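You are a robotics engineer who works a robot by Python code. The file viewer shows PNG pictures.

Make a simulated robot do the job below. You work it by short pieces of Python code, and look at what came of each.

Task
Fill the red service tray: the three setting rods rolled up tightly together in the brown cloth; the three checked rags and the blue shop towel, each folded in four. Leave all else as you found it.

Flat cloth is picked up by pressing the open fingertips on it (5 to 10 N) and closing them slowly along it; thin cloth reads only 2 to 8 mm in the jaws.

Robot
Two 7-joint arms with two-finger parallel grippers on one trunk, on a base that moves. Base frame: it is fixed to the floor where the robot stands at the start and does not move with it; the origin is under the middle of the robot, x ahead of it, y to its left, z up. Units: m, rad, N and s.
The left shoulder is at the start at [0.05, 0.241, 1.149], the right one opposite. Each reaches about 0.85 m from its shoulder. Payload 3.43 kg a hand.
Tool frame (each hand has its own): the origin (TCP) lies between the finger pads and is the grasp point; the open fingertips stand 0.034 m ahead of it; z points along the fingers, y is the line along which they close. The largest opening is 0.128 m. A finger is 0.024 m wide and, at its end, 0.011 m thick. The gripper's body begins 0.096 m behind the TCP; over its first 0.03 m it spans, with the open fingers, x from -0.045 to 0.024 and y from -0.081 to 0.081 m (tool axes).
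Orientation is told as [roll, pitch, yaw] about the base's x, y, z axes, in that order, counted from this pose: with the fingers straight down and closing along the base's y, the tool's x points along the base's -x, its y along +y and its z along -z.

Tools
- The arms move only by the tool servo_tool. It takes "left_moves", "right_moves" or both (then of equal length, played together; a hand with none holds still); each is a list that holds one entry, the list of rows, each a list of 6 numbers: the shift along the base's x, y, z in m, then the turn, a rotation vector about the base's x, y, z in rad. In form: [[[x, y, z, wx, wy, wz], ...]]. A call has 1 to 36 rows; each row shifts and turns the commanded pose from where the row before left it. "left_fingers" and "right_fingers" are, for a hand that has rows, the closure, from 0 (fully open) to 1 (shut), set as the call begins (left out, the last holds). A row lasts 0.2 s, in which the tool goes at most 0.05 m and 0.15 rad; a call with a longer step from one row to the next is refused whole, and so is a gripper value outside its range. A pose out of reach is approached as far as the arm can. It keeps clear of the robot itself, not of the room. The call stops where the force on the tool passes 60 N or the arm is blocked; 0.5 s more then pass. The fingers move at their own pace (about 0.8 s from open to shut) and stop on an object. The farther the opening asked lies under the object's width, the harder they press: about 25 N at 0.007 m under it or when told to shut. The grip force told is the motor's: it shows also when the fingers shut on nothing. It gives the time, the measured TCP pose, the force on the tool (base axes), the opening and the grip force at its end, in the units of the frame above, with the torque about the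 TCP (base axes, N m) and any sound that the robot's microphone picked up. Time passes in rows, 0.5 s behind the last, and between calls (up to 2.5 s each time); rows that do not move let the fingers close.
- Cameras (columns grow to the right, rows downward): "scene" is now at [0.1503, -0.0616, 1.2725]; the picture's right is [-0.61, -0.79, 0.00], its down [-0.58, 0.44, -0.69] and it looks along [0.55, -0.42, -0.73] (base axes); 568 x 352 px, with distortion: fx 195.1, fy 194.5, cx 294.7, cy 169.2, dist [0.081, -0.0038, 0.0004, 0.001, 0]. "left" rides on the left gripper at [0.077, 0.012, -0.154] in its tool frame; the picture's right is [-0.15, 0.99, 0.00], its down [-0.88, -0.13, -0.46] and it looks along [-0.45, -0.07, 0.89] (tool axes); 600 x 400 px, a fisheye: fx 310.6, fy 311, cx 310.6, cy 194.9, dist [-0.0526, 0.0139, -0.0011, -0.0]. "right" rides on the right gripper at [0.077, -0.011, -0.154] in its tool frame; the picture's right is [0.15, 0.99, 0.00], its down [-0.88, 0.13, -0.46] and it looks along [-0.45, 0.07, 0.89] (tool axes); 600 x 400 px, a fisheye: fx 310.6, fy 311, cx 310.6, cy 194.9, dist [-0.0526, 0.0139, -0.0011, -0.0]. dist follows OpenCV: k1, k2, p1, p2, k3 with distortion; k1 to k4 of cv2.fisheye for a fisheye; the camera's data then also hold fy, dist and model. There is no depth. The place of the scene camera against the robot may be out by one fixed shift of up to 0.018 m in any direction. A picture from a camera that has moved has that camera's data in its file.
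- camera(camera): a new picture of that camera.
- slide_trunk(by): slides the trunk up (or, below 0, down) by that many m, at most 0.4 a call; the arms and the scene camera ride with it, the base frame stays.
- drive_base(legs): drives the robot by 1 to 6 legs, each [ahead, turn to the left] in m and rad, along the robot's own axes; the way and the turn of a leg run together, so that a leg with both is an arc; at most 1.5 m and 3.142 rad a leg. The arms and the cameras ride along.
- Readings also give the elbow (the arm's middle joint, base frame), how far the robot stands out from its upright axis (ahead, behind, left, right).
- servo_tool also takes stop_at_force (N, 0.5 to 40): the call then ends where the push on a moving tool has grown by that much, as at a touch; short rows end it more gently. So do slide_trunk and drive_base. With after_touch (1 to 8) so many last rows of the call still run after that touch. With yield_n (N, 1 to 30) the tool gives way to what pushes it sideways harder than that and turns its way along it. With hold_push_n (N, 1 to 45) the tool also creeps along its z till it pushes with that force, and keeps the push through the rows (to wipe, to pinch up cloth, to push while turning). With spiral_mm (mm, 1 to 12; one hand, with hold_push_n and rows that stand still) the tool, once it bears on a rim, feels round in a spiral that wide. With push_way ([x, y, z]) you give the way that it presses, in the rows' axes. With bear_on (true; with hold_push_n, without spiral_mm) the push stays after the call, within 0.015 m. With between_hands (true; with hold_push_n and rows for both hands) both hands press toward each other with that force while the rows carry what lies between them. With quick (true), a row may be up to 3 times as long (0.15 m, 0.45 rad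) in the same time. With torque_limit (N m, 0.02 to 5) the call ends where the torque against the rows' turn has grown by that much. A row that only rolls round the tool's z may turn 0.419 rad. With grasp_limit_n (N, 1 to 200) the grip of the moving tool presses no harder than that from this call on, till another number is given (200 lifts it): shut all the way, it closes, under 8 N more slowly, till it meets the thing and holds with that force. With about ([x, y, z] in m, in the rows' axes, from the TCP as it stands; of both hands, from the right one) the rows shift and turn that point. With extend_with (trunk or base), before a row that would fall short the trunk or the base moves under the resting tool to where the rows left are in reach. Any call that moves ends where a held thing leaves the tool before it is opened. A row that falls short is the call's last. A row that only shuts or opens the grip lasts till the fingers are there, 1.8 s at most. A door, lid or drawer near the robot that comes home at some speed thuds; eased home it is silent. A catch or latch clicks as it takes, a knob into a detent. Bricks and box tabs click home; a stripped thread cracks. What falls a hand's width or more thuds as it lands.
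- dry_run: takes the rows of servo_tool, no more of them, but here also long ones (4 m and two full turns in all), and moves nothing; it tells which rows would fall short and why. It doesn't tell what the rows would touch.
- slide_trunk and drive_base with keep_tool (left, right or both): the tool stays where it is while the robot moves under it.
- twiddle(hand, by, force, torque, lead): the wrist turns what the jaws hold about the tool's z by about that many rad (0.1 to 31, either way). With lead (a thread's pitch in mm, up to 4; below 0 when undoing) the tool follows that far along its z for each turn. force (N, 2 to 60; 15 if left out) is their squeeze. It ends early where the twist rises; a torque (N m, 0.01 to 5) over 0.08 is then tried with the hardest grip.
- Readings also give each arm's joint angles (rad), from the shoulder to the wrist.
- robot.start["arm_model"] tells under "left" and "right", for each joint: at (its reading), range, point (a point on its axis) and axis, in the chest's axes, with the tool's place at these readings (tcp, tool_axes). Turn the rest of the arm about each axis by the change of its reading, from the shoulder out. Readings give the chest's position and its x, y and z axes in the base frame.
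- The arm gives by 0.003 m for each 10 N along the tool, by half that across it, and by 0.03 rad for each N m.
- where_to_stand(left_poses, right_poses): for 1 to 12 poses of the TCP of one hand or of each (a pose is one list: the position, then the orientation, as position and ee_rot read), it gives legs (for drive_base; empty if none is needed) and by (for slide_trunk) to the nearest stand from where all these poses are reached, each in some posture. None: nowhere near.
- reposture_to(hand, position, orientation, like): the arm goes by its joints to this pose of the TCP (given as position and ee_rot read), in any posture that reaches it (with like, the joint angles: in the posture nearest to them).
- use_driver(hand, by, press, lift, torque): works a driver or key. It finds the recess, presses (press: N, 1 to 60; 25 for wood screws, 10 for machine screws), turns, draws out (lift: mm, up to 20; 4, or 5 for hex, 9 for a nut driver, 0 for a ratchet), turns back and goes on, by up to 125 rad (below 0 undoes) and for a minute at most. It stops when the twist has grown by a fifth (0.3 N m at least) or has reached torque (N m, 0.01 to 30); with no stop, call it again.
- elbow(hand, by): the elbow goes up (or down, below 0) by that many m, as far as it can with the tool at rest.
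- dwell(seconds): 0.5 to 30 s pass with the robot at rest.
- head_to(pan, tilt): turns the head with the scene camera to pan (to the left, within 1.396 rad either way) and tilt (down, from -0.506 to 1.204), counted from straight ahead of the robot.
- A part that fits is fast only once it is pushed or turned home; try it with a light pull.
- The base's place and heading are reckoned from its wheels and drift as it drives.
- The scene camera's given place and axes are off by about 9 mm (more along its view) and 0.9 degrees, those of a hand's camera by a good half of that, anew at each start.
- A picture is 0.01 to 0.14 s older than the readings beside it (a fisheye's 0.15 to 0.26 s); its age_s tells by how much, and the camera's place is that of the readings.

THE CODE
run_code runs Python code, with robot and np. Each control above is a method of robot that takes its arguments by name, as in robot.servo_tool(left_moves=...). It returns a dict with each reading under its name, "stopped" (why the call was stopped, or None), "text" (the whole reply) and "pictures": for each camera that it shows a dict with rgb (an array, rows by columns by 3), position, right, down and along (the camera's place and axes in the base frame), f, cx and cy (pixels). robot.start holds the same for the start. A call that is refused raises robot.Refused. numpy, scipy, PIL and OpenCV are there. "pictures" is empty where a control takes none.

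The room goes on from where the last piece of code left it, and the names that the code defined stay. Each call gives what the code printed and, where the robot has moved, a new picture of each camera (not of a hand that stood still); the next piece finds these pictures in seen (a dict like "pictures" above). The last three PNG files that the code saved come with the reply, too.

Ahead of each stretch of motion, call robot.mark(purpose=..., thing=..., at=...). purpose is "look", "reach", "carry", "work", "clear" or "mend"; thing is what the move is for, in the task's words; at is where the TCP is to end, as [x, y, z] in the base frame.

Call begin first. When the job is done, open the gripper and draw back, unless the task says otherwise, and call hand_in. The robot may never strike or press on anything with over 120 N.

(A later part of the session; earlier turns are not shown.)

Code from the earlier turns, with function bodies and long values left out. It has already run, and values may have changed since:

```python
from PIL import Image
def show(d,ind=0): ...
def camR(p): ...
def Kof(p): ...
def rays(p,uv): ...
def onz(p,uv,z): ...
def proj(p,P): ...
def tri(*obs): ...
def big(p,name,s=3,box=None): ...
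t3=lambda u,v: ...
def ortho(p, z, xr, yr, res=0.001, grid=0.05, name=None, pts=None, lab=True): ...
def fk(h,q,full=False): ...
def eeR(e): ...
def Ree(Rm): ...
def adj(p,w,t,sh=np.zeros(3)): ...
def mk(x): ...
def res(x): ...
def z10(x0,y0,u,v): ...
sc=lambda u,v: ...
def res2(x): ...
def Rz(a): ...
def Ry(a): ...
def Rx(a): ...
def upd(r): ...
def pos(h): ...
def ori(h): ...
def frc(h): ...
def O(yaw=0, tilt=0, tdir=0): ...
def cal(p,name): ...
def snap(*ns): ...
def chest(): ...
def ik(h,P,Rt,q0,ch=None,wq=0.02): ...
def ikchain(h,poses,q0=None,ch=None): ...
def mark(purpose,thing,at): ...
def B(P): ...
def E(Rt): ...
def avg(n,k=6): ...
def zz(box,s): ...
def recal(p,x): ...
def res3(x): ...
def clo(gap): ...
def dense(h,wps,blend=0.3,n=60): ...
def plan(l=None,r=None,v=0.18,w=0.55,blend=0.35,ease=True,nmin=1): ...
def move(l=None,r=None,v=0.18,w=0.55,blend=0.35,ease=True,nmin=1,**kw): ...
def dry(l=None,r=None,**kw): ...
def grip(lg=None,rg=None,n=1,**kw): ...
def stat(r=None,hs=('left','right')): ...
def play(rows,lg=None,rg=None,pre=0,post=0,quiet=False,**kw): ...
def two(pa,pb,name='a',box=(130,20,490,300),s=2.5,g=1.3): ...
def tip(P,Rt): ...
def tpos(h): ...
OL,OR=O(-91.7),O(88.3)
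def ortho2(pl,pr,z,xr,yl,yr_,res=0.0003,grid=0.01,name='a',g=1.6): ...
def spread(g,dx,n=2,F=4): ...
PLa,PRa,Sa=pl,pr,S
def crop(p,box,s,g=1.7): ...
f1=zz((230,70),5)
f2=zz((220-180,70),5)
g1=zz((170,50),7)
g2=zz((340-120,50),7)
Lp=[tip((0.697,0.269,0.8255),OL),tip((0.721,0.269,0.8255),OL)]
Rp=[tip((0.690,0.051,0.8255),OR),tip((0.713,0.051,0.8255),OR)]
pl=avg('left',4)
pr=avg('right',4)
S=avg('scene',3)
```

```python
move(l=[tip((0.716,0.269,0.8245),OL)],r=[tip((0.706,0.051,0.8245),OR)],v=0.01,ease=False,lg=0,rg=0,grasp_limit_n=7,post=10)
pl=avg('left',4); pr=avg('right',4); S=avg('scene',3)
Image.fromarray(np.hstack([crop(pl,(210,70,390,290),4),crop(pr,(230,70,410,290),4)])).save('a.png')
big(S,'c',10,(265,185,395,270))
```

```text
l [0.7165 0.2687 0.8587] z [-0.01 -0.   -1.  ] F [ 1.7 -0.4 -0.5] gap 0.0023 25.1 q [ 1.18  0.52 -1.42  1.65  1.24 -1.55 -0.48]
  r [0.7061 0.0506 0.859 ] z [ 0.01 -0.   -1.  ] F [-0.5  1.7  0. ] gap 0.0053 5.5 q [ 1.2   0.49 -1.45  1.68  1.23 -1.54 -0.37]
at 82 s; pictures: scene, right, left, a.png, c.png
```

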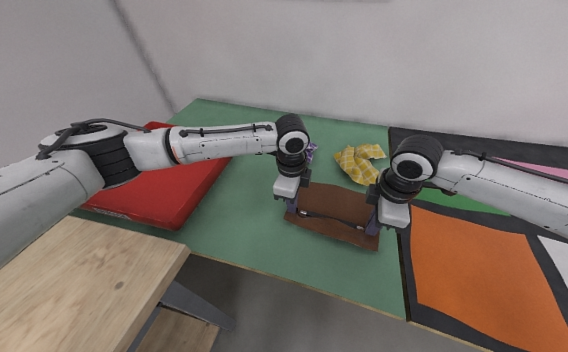

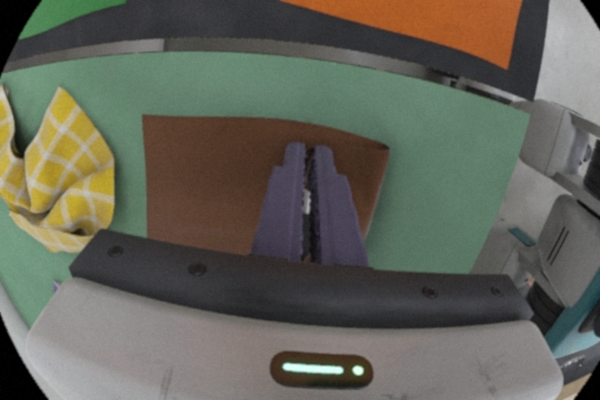

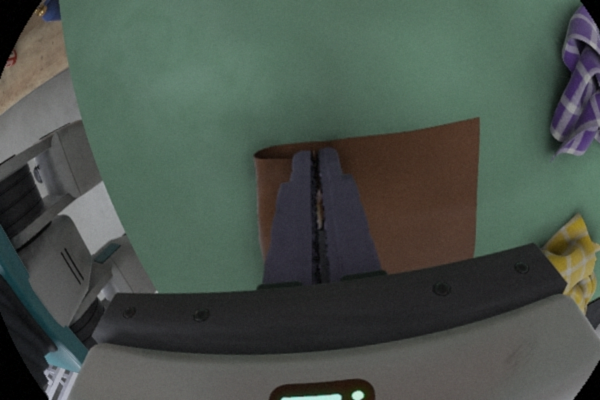

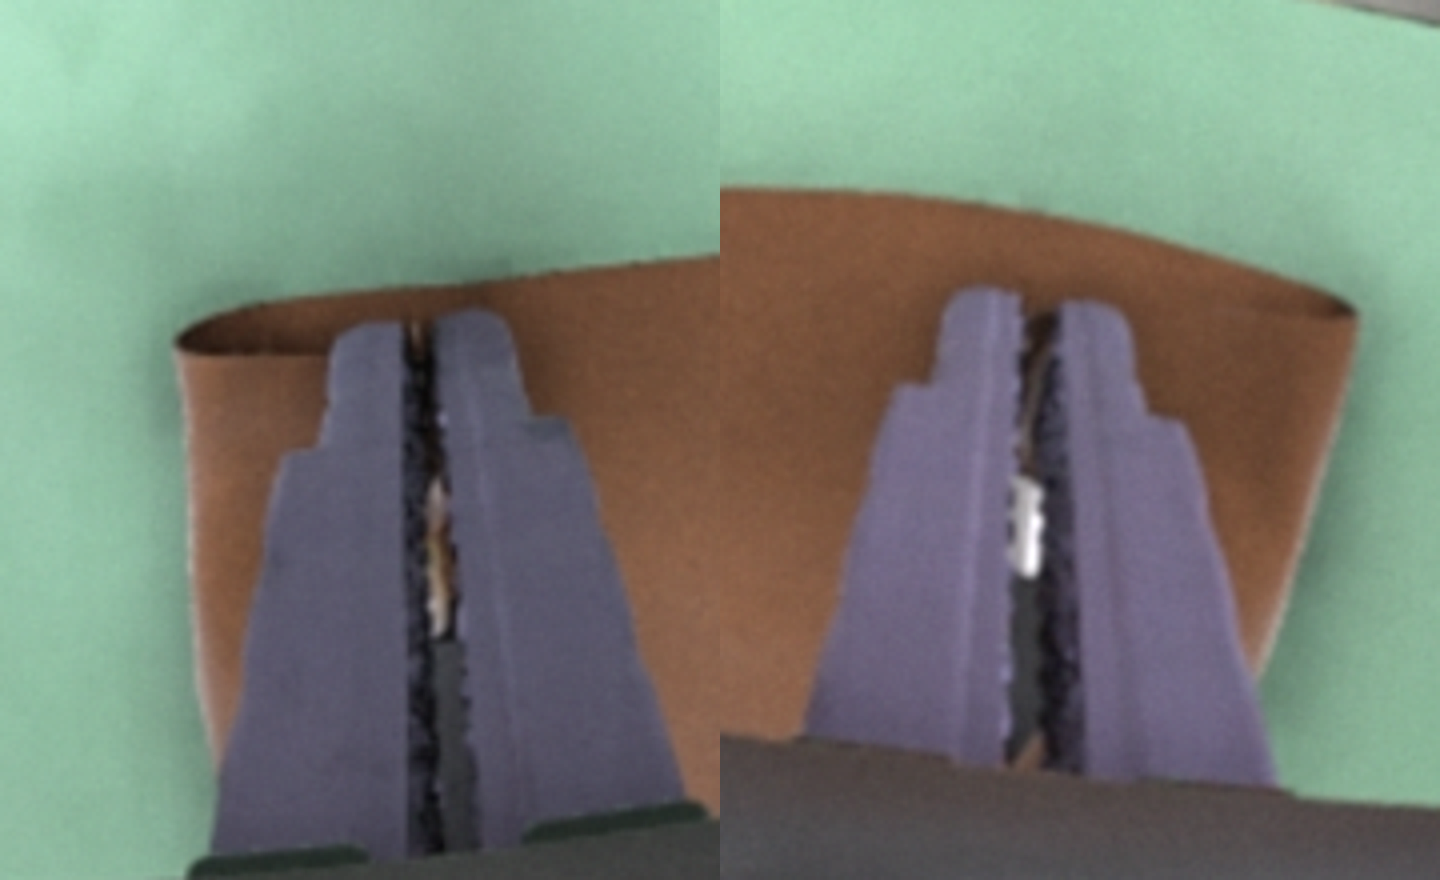

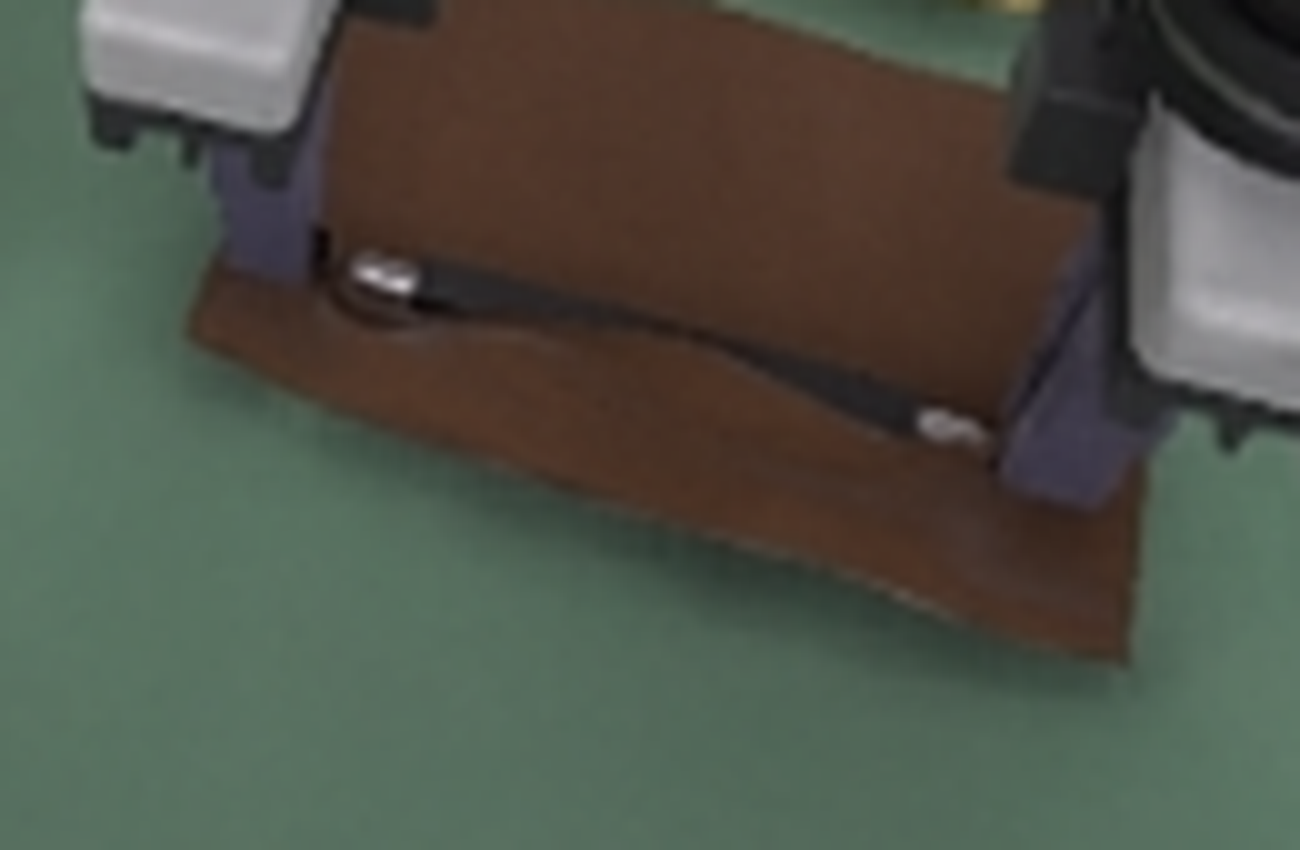

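```python
Lp=[tip((0.712,0.270,0.848),OL),tip((0.693,0.275,0.872),OL)]
Rp=[tip((0.703,0.050,0.848),OR),tip((0.686,0.046,0.872),OR)]
mark('mend','the inner wrap of the brown cloth',Lp[-1][0])
move(l=Lp,r=Rp,v=0.04,blend=0.5)
pl=avg('left',4); pr=avg('right',4); S=avg('scene',3)
Image.fromarray(np.hstack([crop(pl,(210,70,410,290),4),crop(pr,(210,70,410,290),4)])).save('a.png')
big(S,'c',10,(265,175,395,270))
```

```text
l [0.6929 0.2746 0.9061] z [ 0.  0. -1.] F [ 0.7 -1.7 -0.7] gap 0.0025 8.2 q [ 1.25  0.58 -1.39  1.81  1.31 -1.63 -0.39]
  r [0.686  0.046  0.9053] z [-0. -0. -1.] F [ 0.4 -0.   0.7] gap 0.0053 5.0 q [ 1.25  0.54 -1.4   1.81  1.31 -1.64 -0.31]
at 85 s; pictures: scene, right, left, a.png, c.png
```

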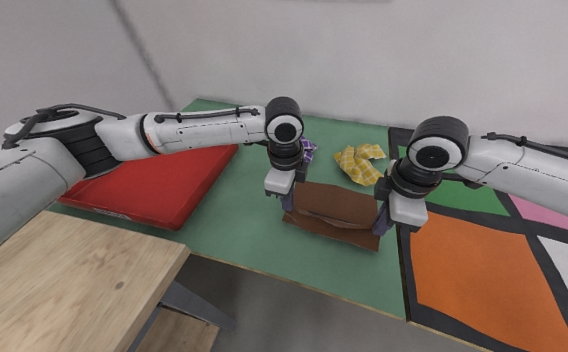

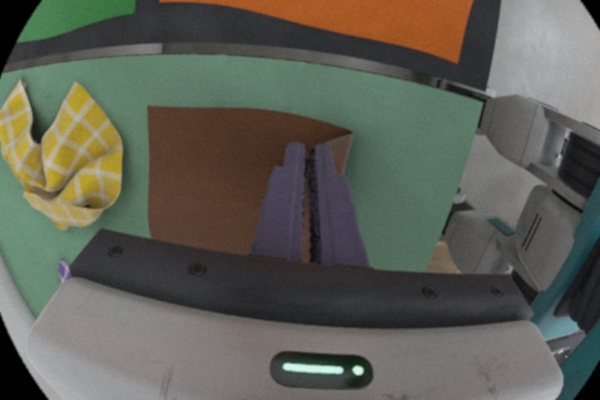

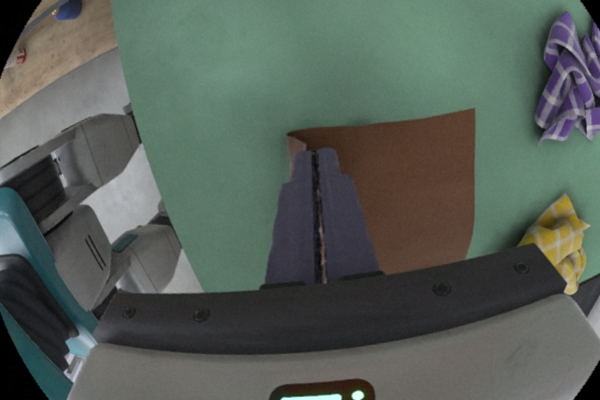

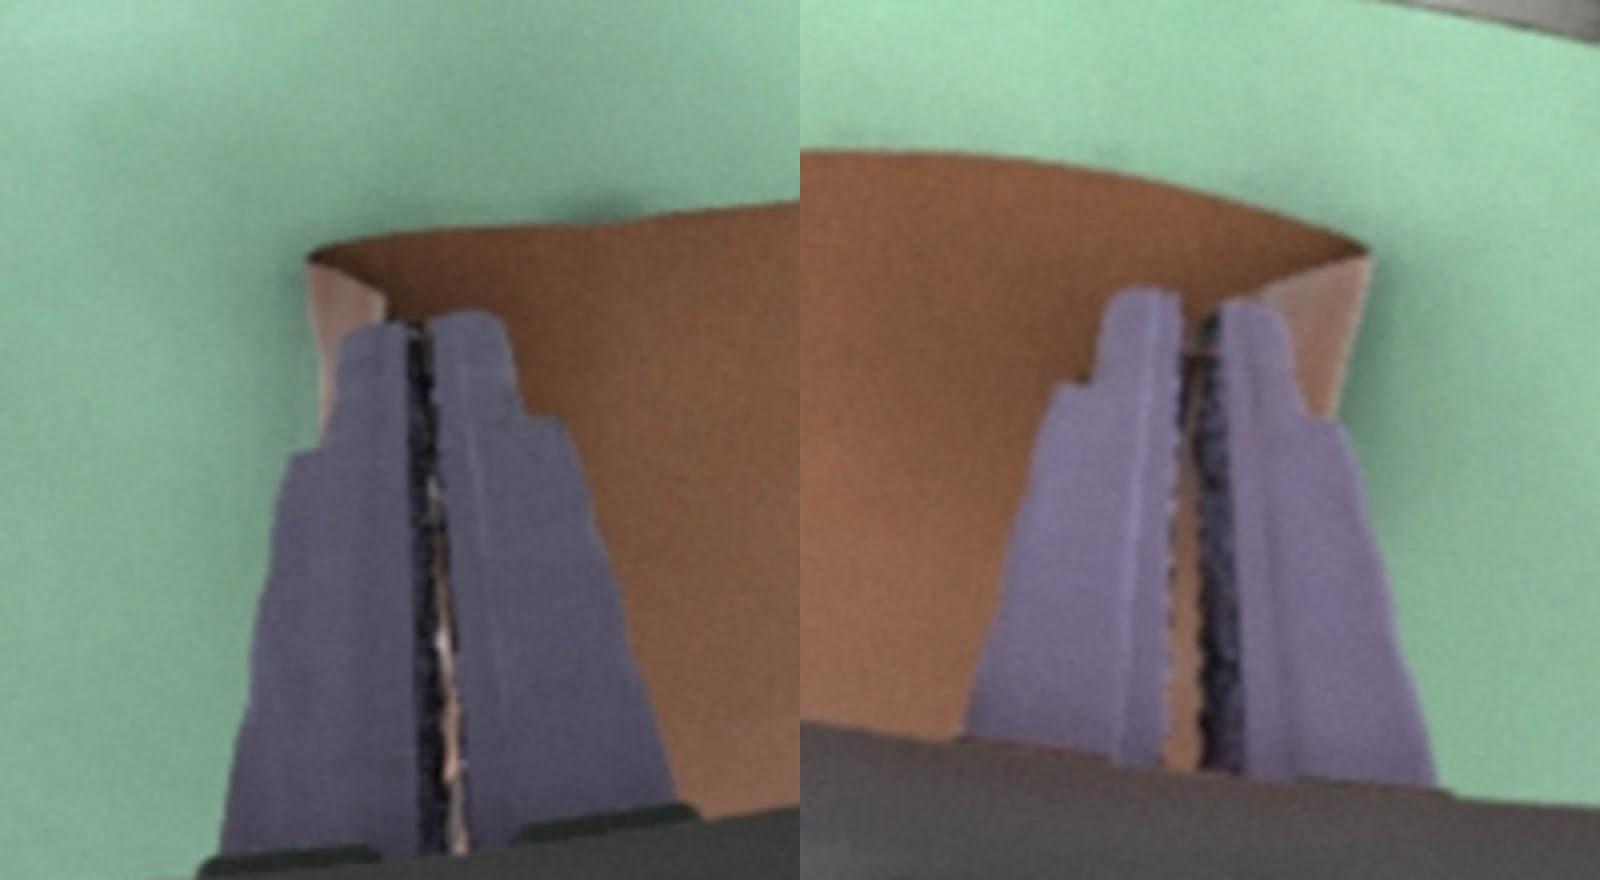

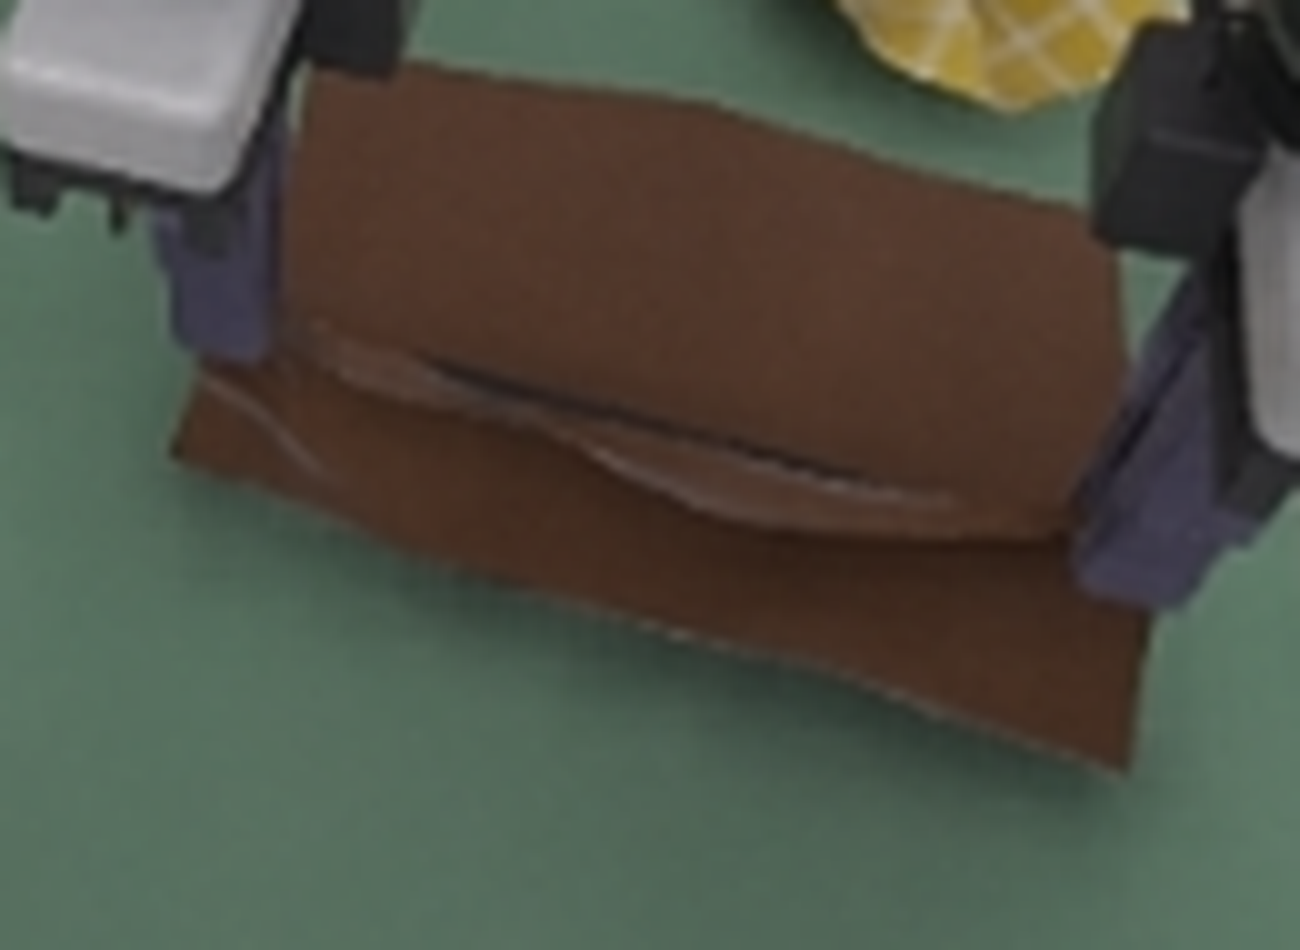

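```python
Lp=[tip((0.704,0.276,0.862),O(-91.7,20,180)),tip((0.716,0.276,0.838),O(-91.7,36,180))]
Rp=[tip((0.698,0.045,0.862),O(88.3,20,180)),tip((0.709,0.045,0.838),O(88.3,36,180))]
mark('work','the inner wrap of the brown cloth',Lp[-1][0])
move(l=Lp,r=Rp,v=0.05,w=0.4,blend=0.5,grasp_limit_n=12,lg=0,rg=0)
pl=avg('left',4); pr=avg('right',4); S=avg('scene',3)
Image.fromarray(np.hstack([crop(pl,(210,70,410,290),4),crop(pr,(210,70,410,290),4)])).save('a.png')
big(S,'c',10,(265,175,395,270))
```

```text
l [0.7357 0.2765 0.8657] z [-0.58 -0.   -0.81] F [-0.9 -0.2  1.9] gap 0.0023 12.0 q [ 1.26  0.08 -1.4   0.57  1.59 -1.93 -1.08]
  r [0.7289 0.0461 0.8659] z [-0.59  0.   -0.81] F [-1.   0.6  1.3] gap 0.0021 13.3 q [ 1.26  0.05 -1.41  0.57  1.59 -1.93 -0.99]
at 87 s; pictures: scene, right, left, a.png, c.png
```

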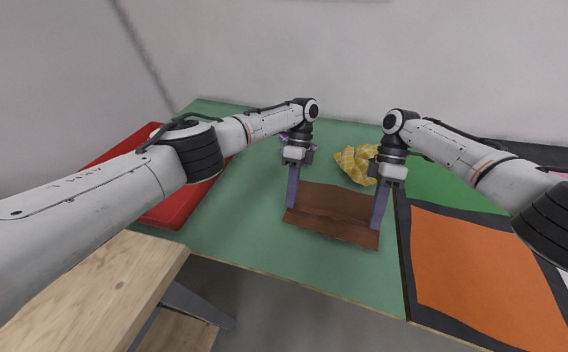

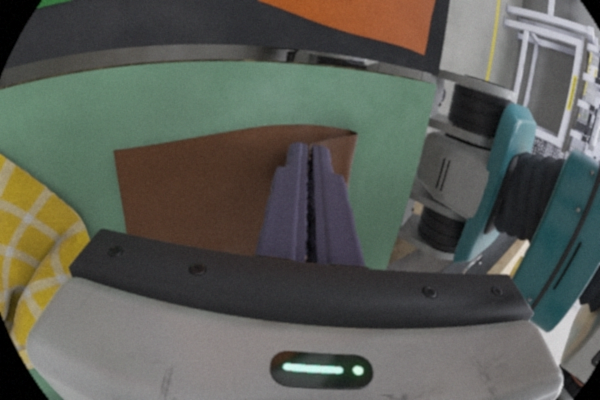

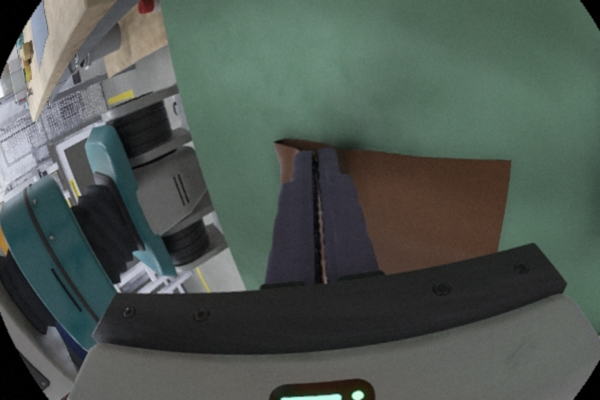

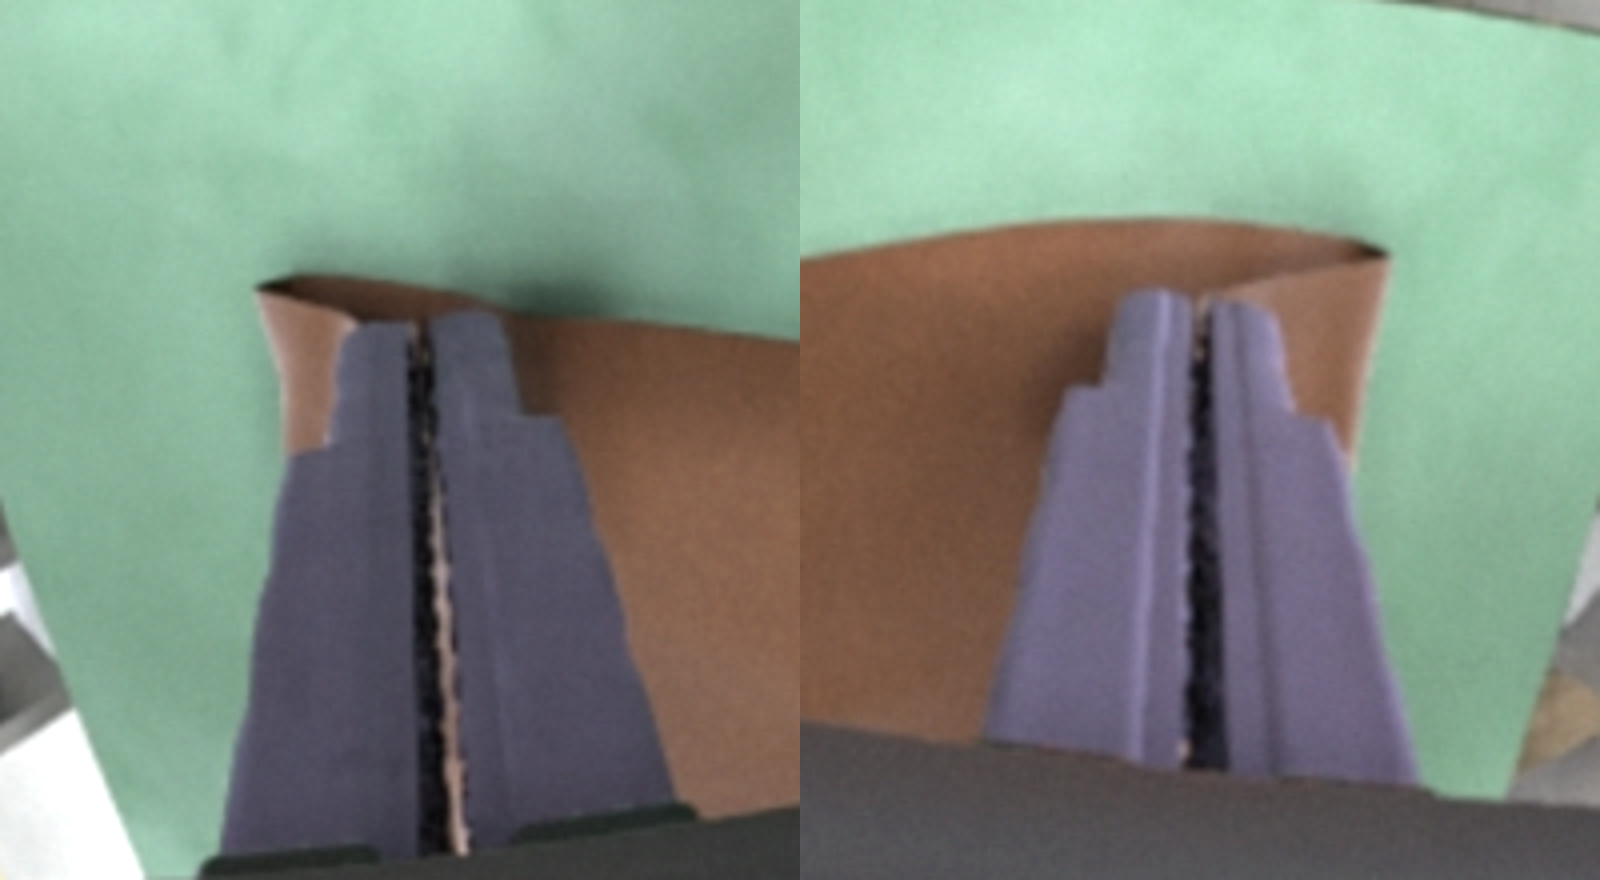

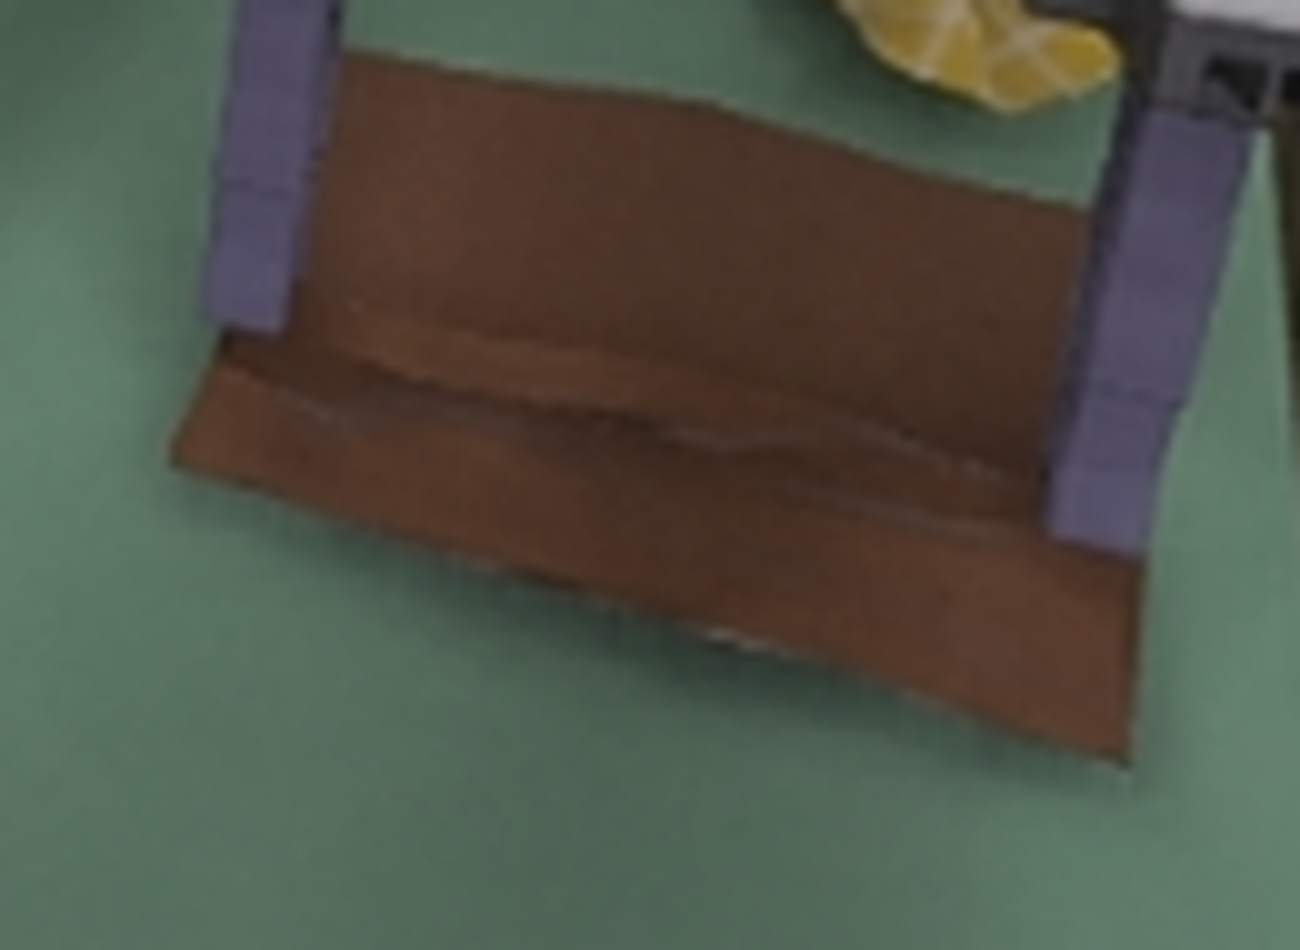

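```python
Lp=[tip((0.722,0.276,0.838),O(-91.7,28,180)),tip((0.752,0.274,0.833),O(-91.7,10,180)),tip((0.79,0.25,0.87),OL)]
Rp=[tip((0.715,0.045,0.838),O(88.3,28,180)),tip((0.745,0.047,0.833),O(88.3,10,180)),tip((0.785,0.07,0.87),OR)]
mark('reach','the far edge of the brown cloth',Lp[-1][0])
move(l=Lp,r=Rp,v=0.06,w=0.35,blend=0.4,lg=0.018,rg=0.018,pre=1)
pl=avg('left',4); pr=avg('right',4); S=avg('scene',3)
ortho2(pl,pr,0.828,(0.64,0.86),(0.10,0.32),(0.0,0.22),0.00025)
big(S,'c',10,(265,175,395,270))
```

```text
l [0.7906 0.2499 0.904 ] z [-0.01  0.   -1.  ] F [-2.1  1.1 -2.2] gap 0.0184 0.1 q [ 1.33  0.35 -1.41  1.3   1.34 -1.59 -0.66]
  r [0.7855 0.0694 0.9038] z [-0.  0. -1.] F [-0.7  0.1 -0.6] gap 0.0182 0.2 q [ 1.33  0.32 -1.42  1.31  1.33 -1.58 -0.58]
at 91 s; pictures: scene, right, left, a.png, c.png
```

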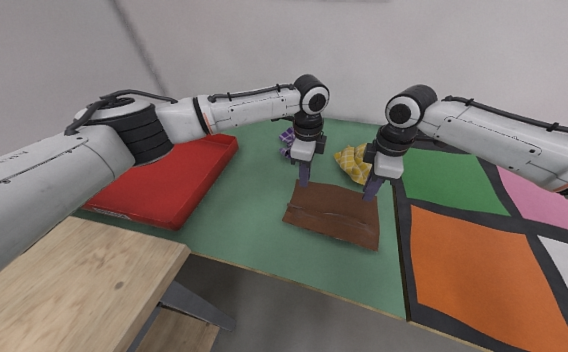

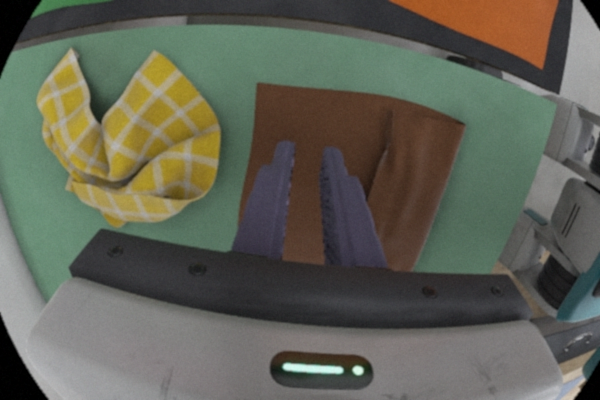

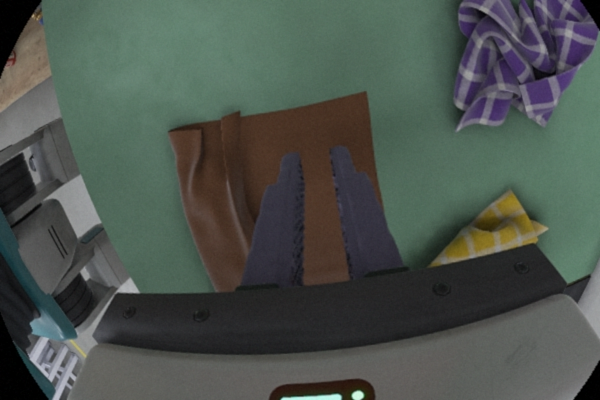

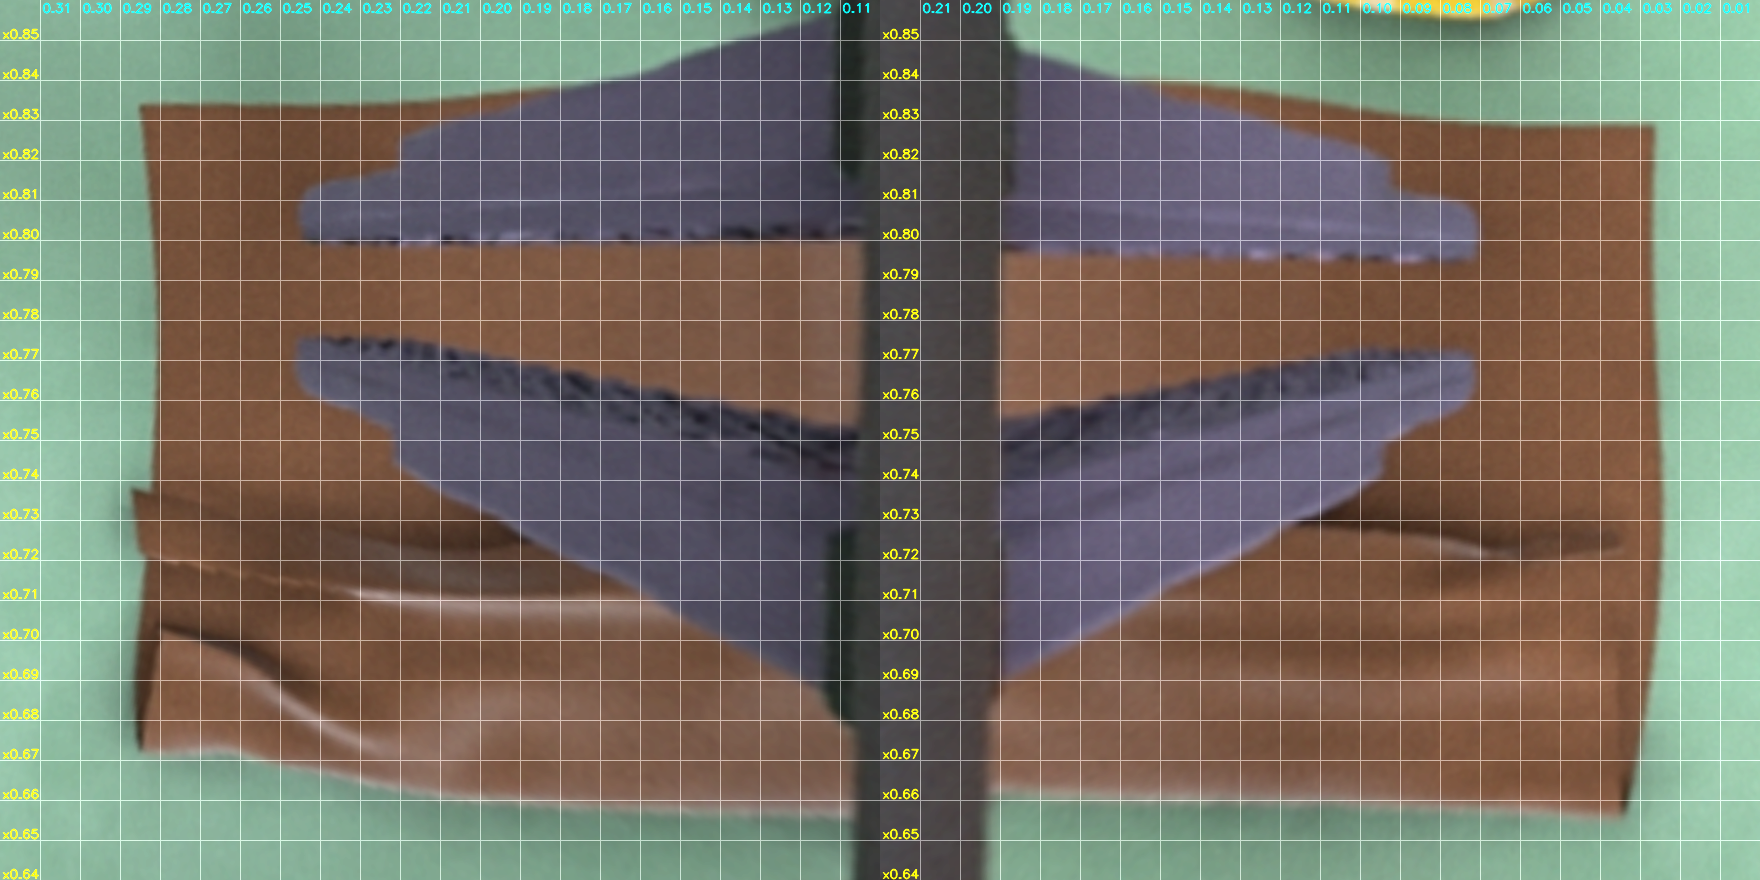

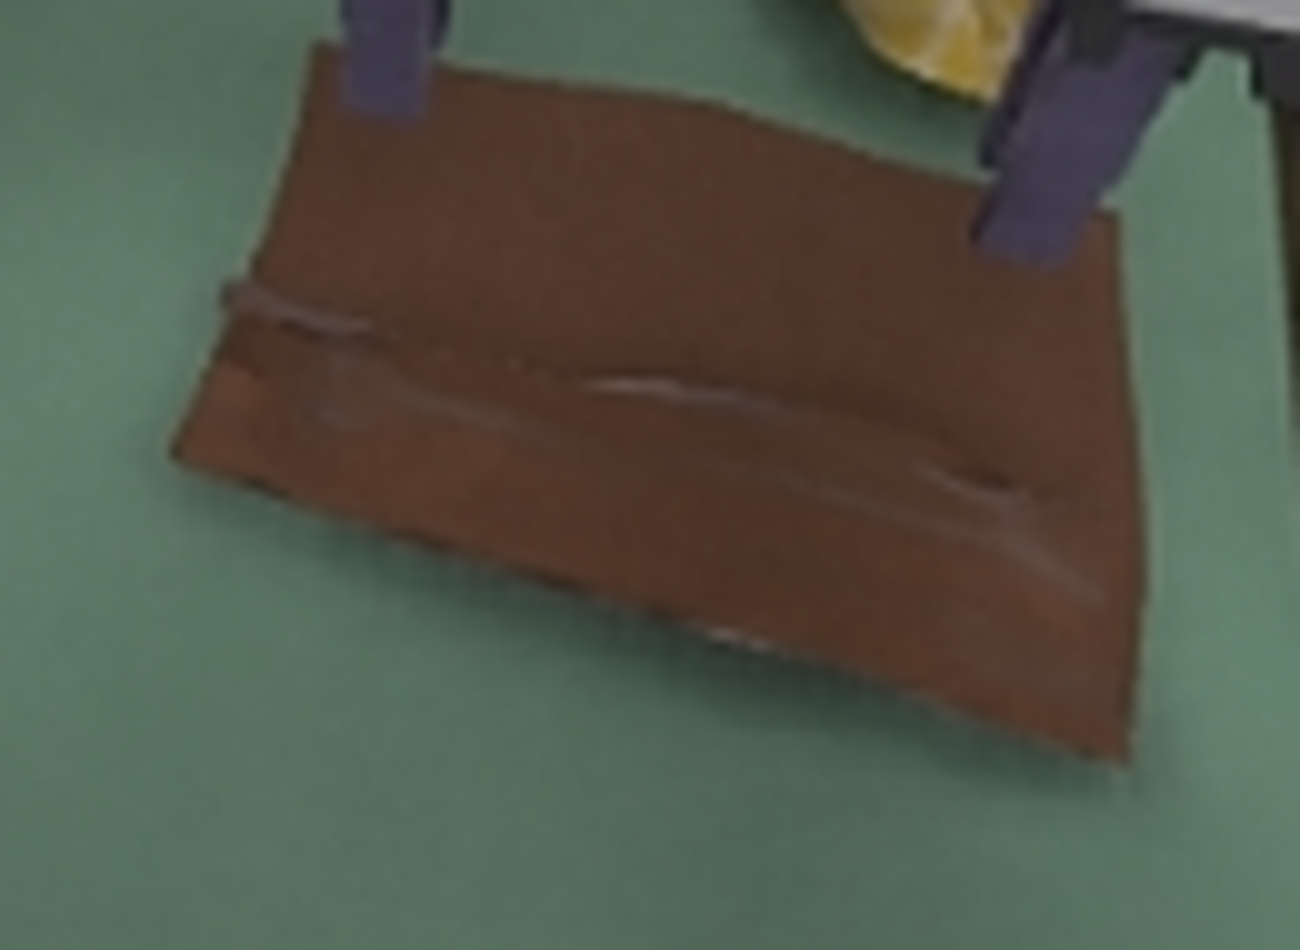

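```python
Image.fromarray(np.hstack([crop(pl,(155,90,305,300),5),crop(pr,(340,80,490,290),5)])).save('a.png')
f=zz((265,175),10)
uv=proj(pl,(0.737,0.287,0.828))[0]
print(tri((pl,uv),(S,f(224,286))))
for y,x in[(0.21,0.7225),(0.24,0.727)]:
    uv=proj(pl,(x,y,0.828))[0]
    print(y,[np.round((proj(S,onz(pl,uv,z)[0])[0]-(265,175)+.5)*10) for z in(0.823,0.833,0.843,0.853)],onz(pl,uv,0.843))
for y,x in[(0.11,0.729),(0.08,0.725)]:
    uv=proj(pr,(x,y,0.828))[0]
    print(y,[np.round((proj(S,onz(pr,uv,z)[0])[0]-(265,175)+.5)*10) for z in(0.823,0.833,0.843,0.853)],onz(pr,uv,0.843))
Image.fromarray(crop(S,(265,175,395,270),10,2.2)).save('c.png')
```

```text
(array([0.7348, 0.2862, 0.8207]), [0.0004, 0.0004])
0.21 [array([473., 381.]), array([461., 349.]), array([448., 316.]), array([435., 283.])] [[0.7276 0.2175 0.843 ]]
0.24 [array([374., 344.]), array([365., 314.]), array([356., 283.]), array([347., 252.])] [[0.7318 0.2455 0.843 ]]
0.11 [array([810., 437.]), array([835., 415.]), array([862., 393.]), array([888., 370.])] [[0.733  0.1026 0.843 ]]
0.08 [array([922., 477.]), array([944., 453.]), array([968., 429.]), array([991., 404.])] [[0.7293 0.0745 0.843 ]]
at 91 s; pictures: a.png, c.png
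```

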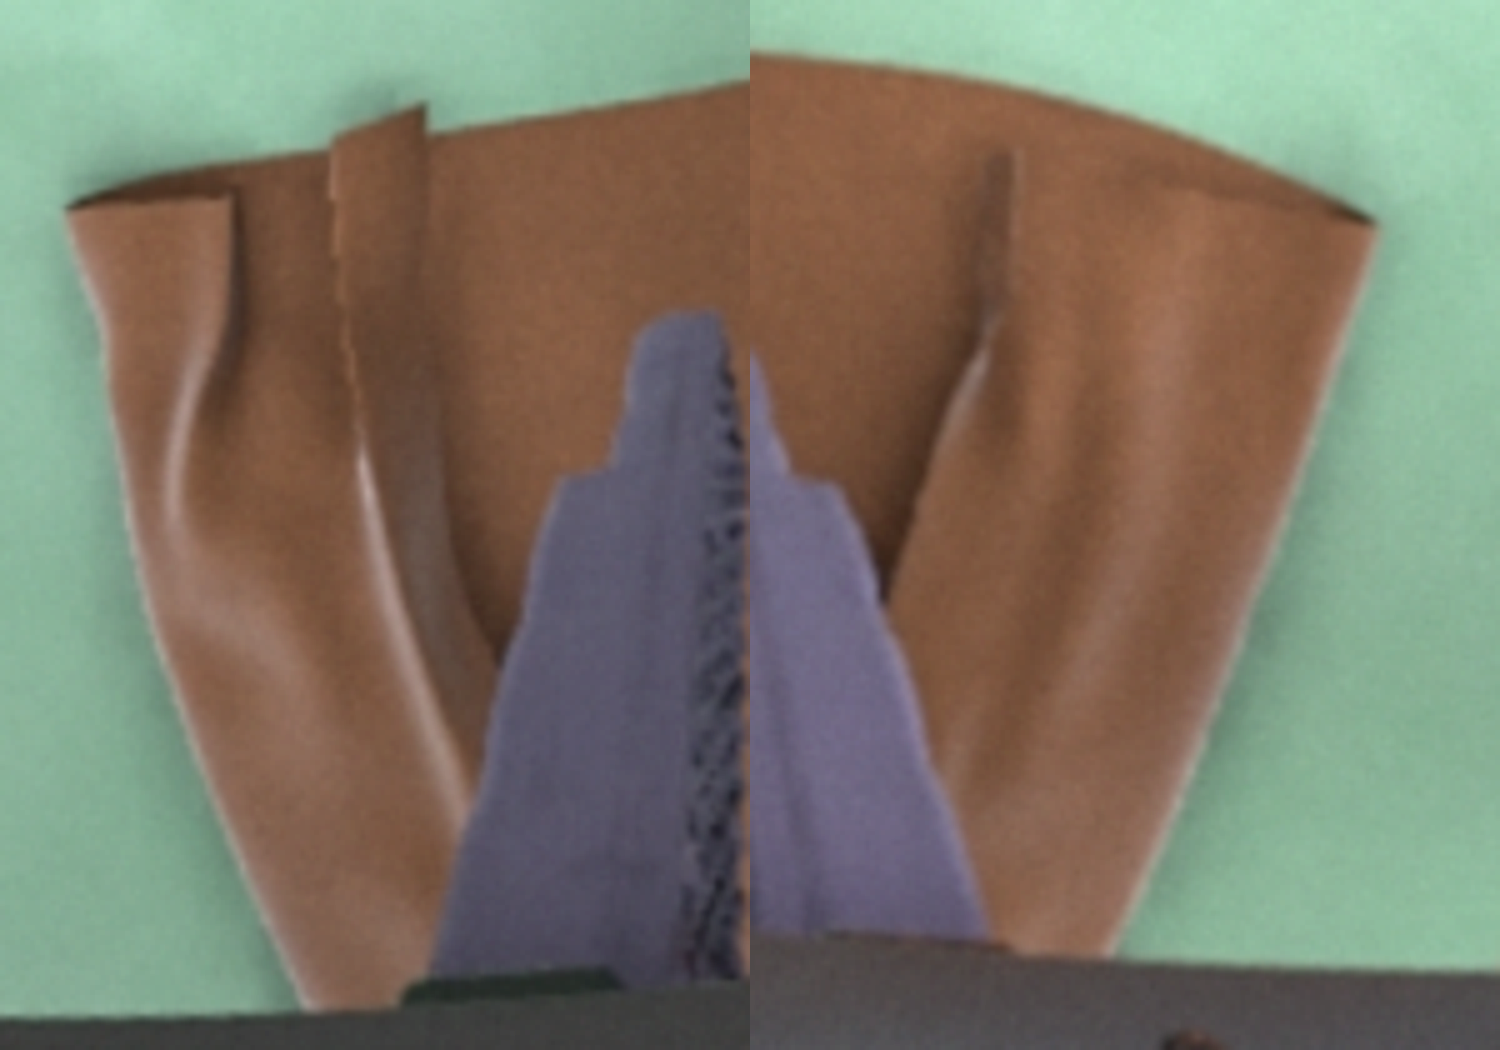

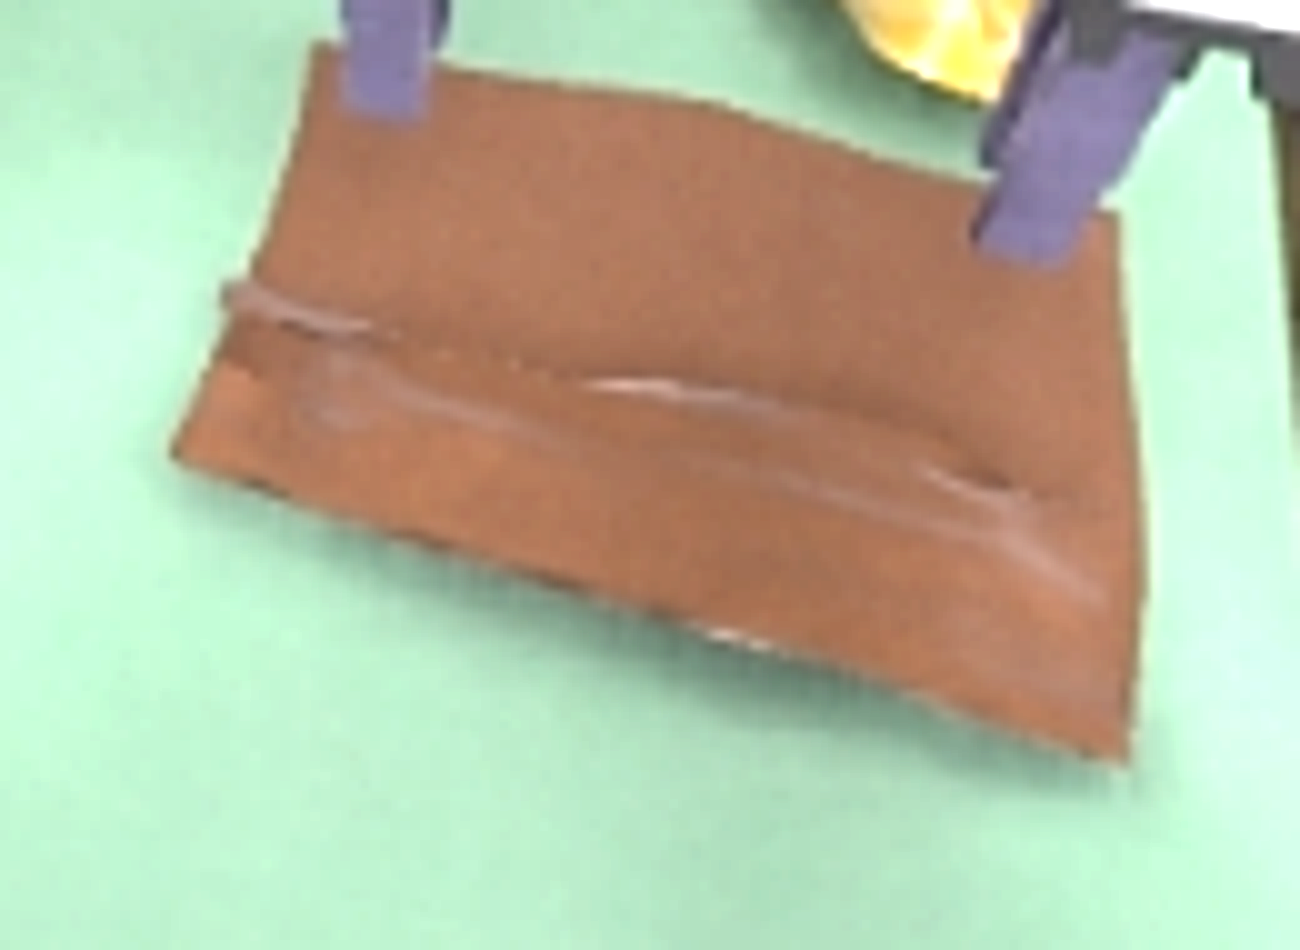

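```python
Lp=[tip((0.739,0.213,0.858),OL),tip((0.739,0.213,0.8245),OL),tip((0.731,0.213,0.8245),OL)]
Rp=[tip((0.736,0.106,0.858),OR),tip((0.736,0.106,0.8245),OR),tip((0.728,0.106,0.8245),OR)]
mark('work','the inner wrap of the brown cloth',Lp[-1][0])
move(l=Lp,r=Rp,v=0.06,blend=0.2)
Lp=[tip((0.748,0.215,0.828),OL),tip((0.79,0.238,0.85),OL),tip((0.818,0.245,0.845),OL)]
Rp=[tip((0.745,0.104,0.828),OR),tip((0.787,0.075,0.85),OR),tip((0.813,0.068,0.845),OR)]
mark('reach','the far edge of the brown cloth',Lp[-1][0])
move(l=Lp,r=Rp,v=0.09,blend=0.4)
pl=avg('left',4); pr=avg('right',4); S=avg('scene',3)
ortho2(pl,pr,0.8215,(0.64,0.86),(0.10,0.32),(0.0,0.22),0.00025)
Image.fromarray(crop(S,(265,175,395,270),10,1.6)).save('c.png')
```

```text
l [0.7309 0.2132 0.858 ] z [ 0.  0. -1.] F [0.5 0.2 1.3] gap 0.0184 0.1 q [ 1.24  0.34 -1.48  1.5   1.26 -1.52 -0.44]
  r [0.7273 0.1062 0.8581] z [ 0.   -0.01 -1.  ] F [-0.2  0.8  0.8] gap 0.0179 0.0 q [ 1.24  0.3  -1.48  1.48  1.25 -1.53 -0.38]
  l [0.8185 0.2449 0.8795] z [-0.  0. -1.] F [-0.4 -1.6  0.4] gap 0.0184 0.1 q [ 1.31  0.26 -1.43  1.11  1.31 -1.52 -0.76]
  r [0.8133 0.068  0.8796] z [-0.  0. -1.] F [-0.9  0.   0.1] gap 0.0182 0.0 q [ 1.31  0.25 -1.44  1.12  1.32 -1.52 -0.69]
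at 95 s; pictures: scene, right, left, a.png, c.png
```

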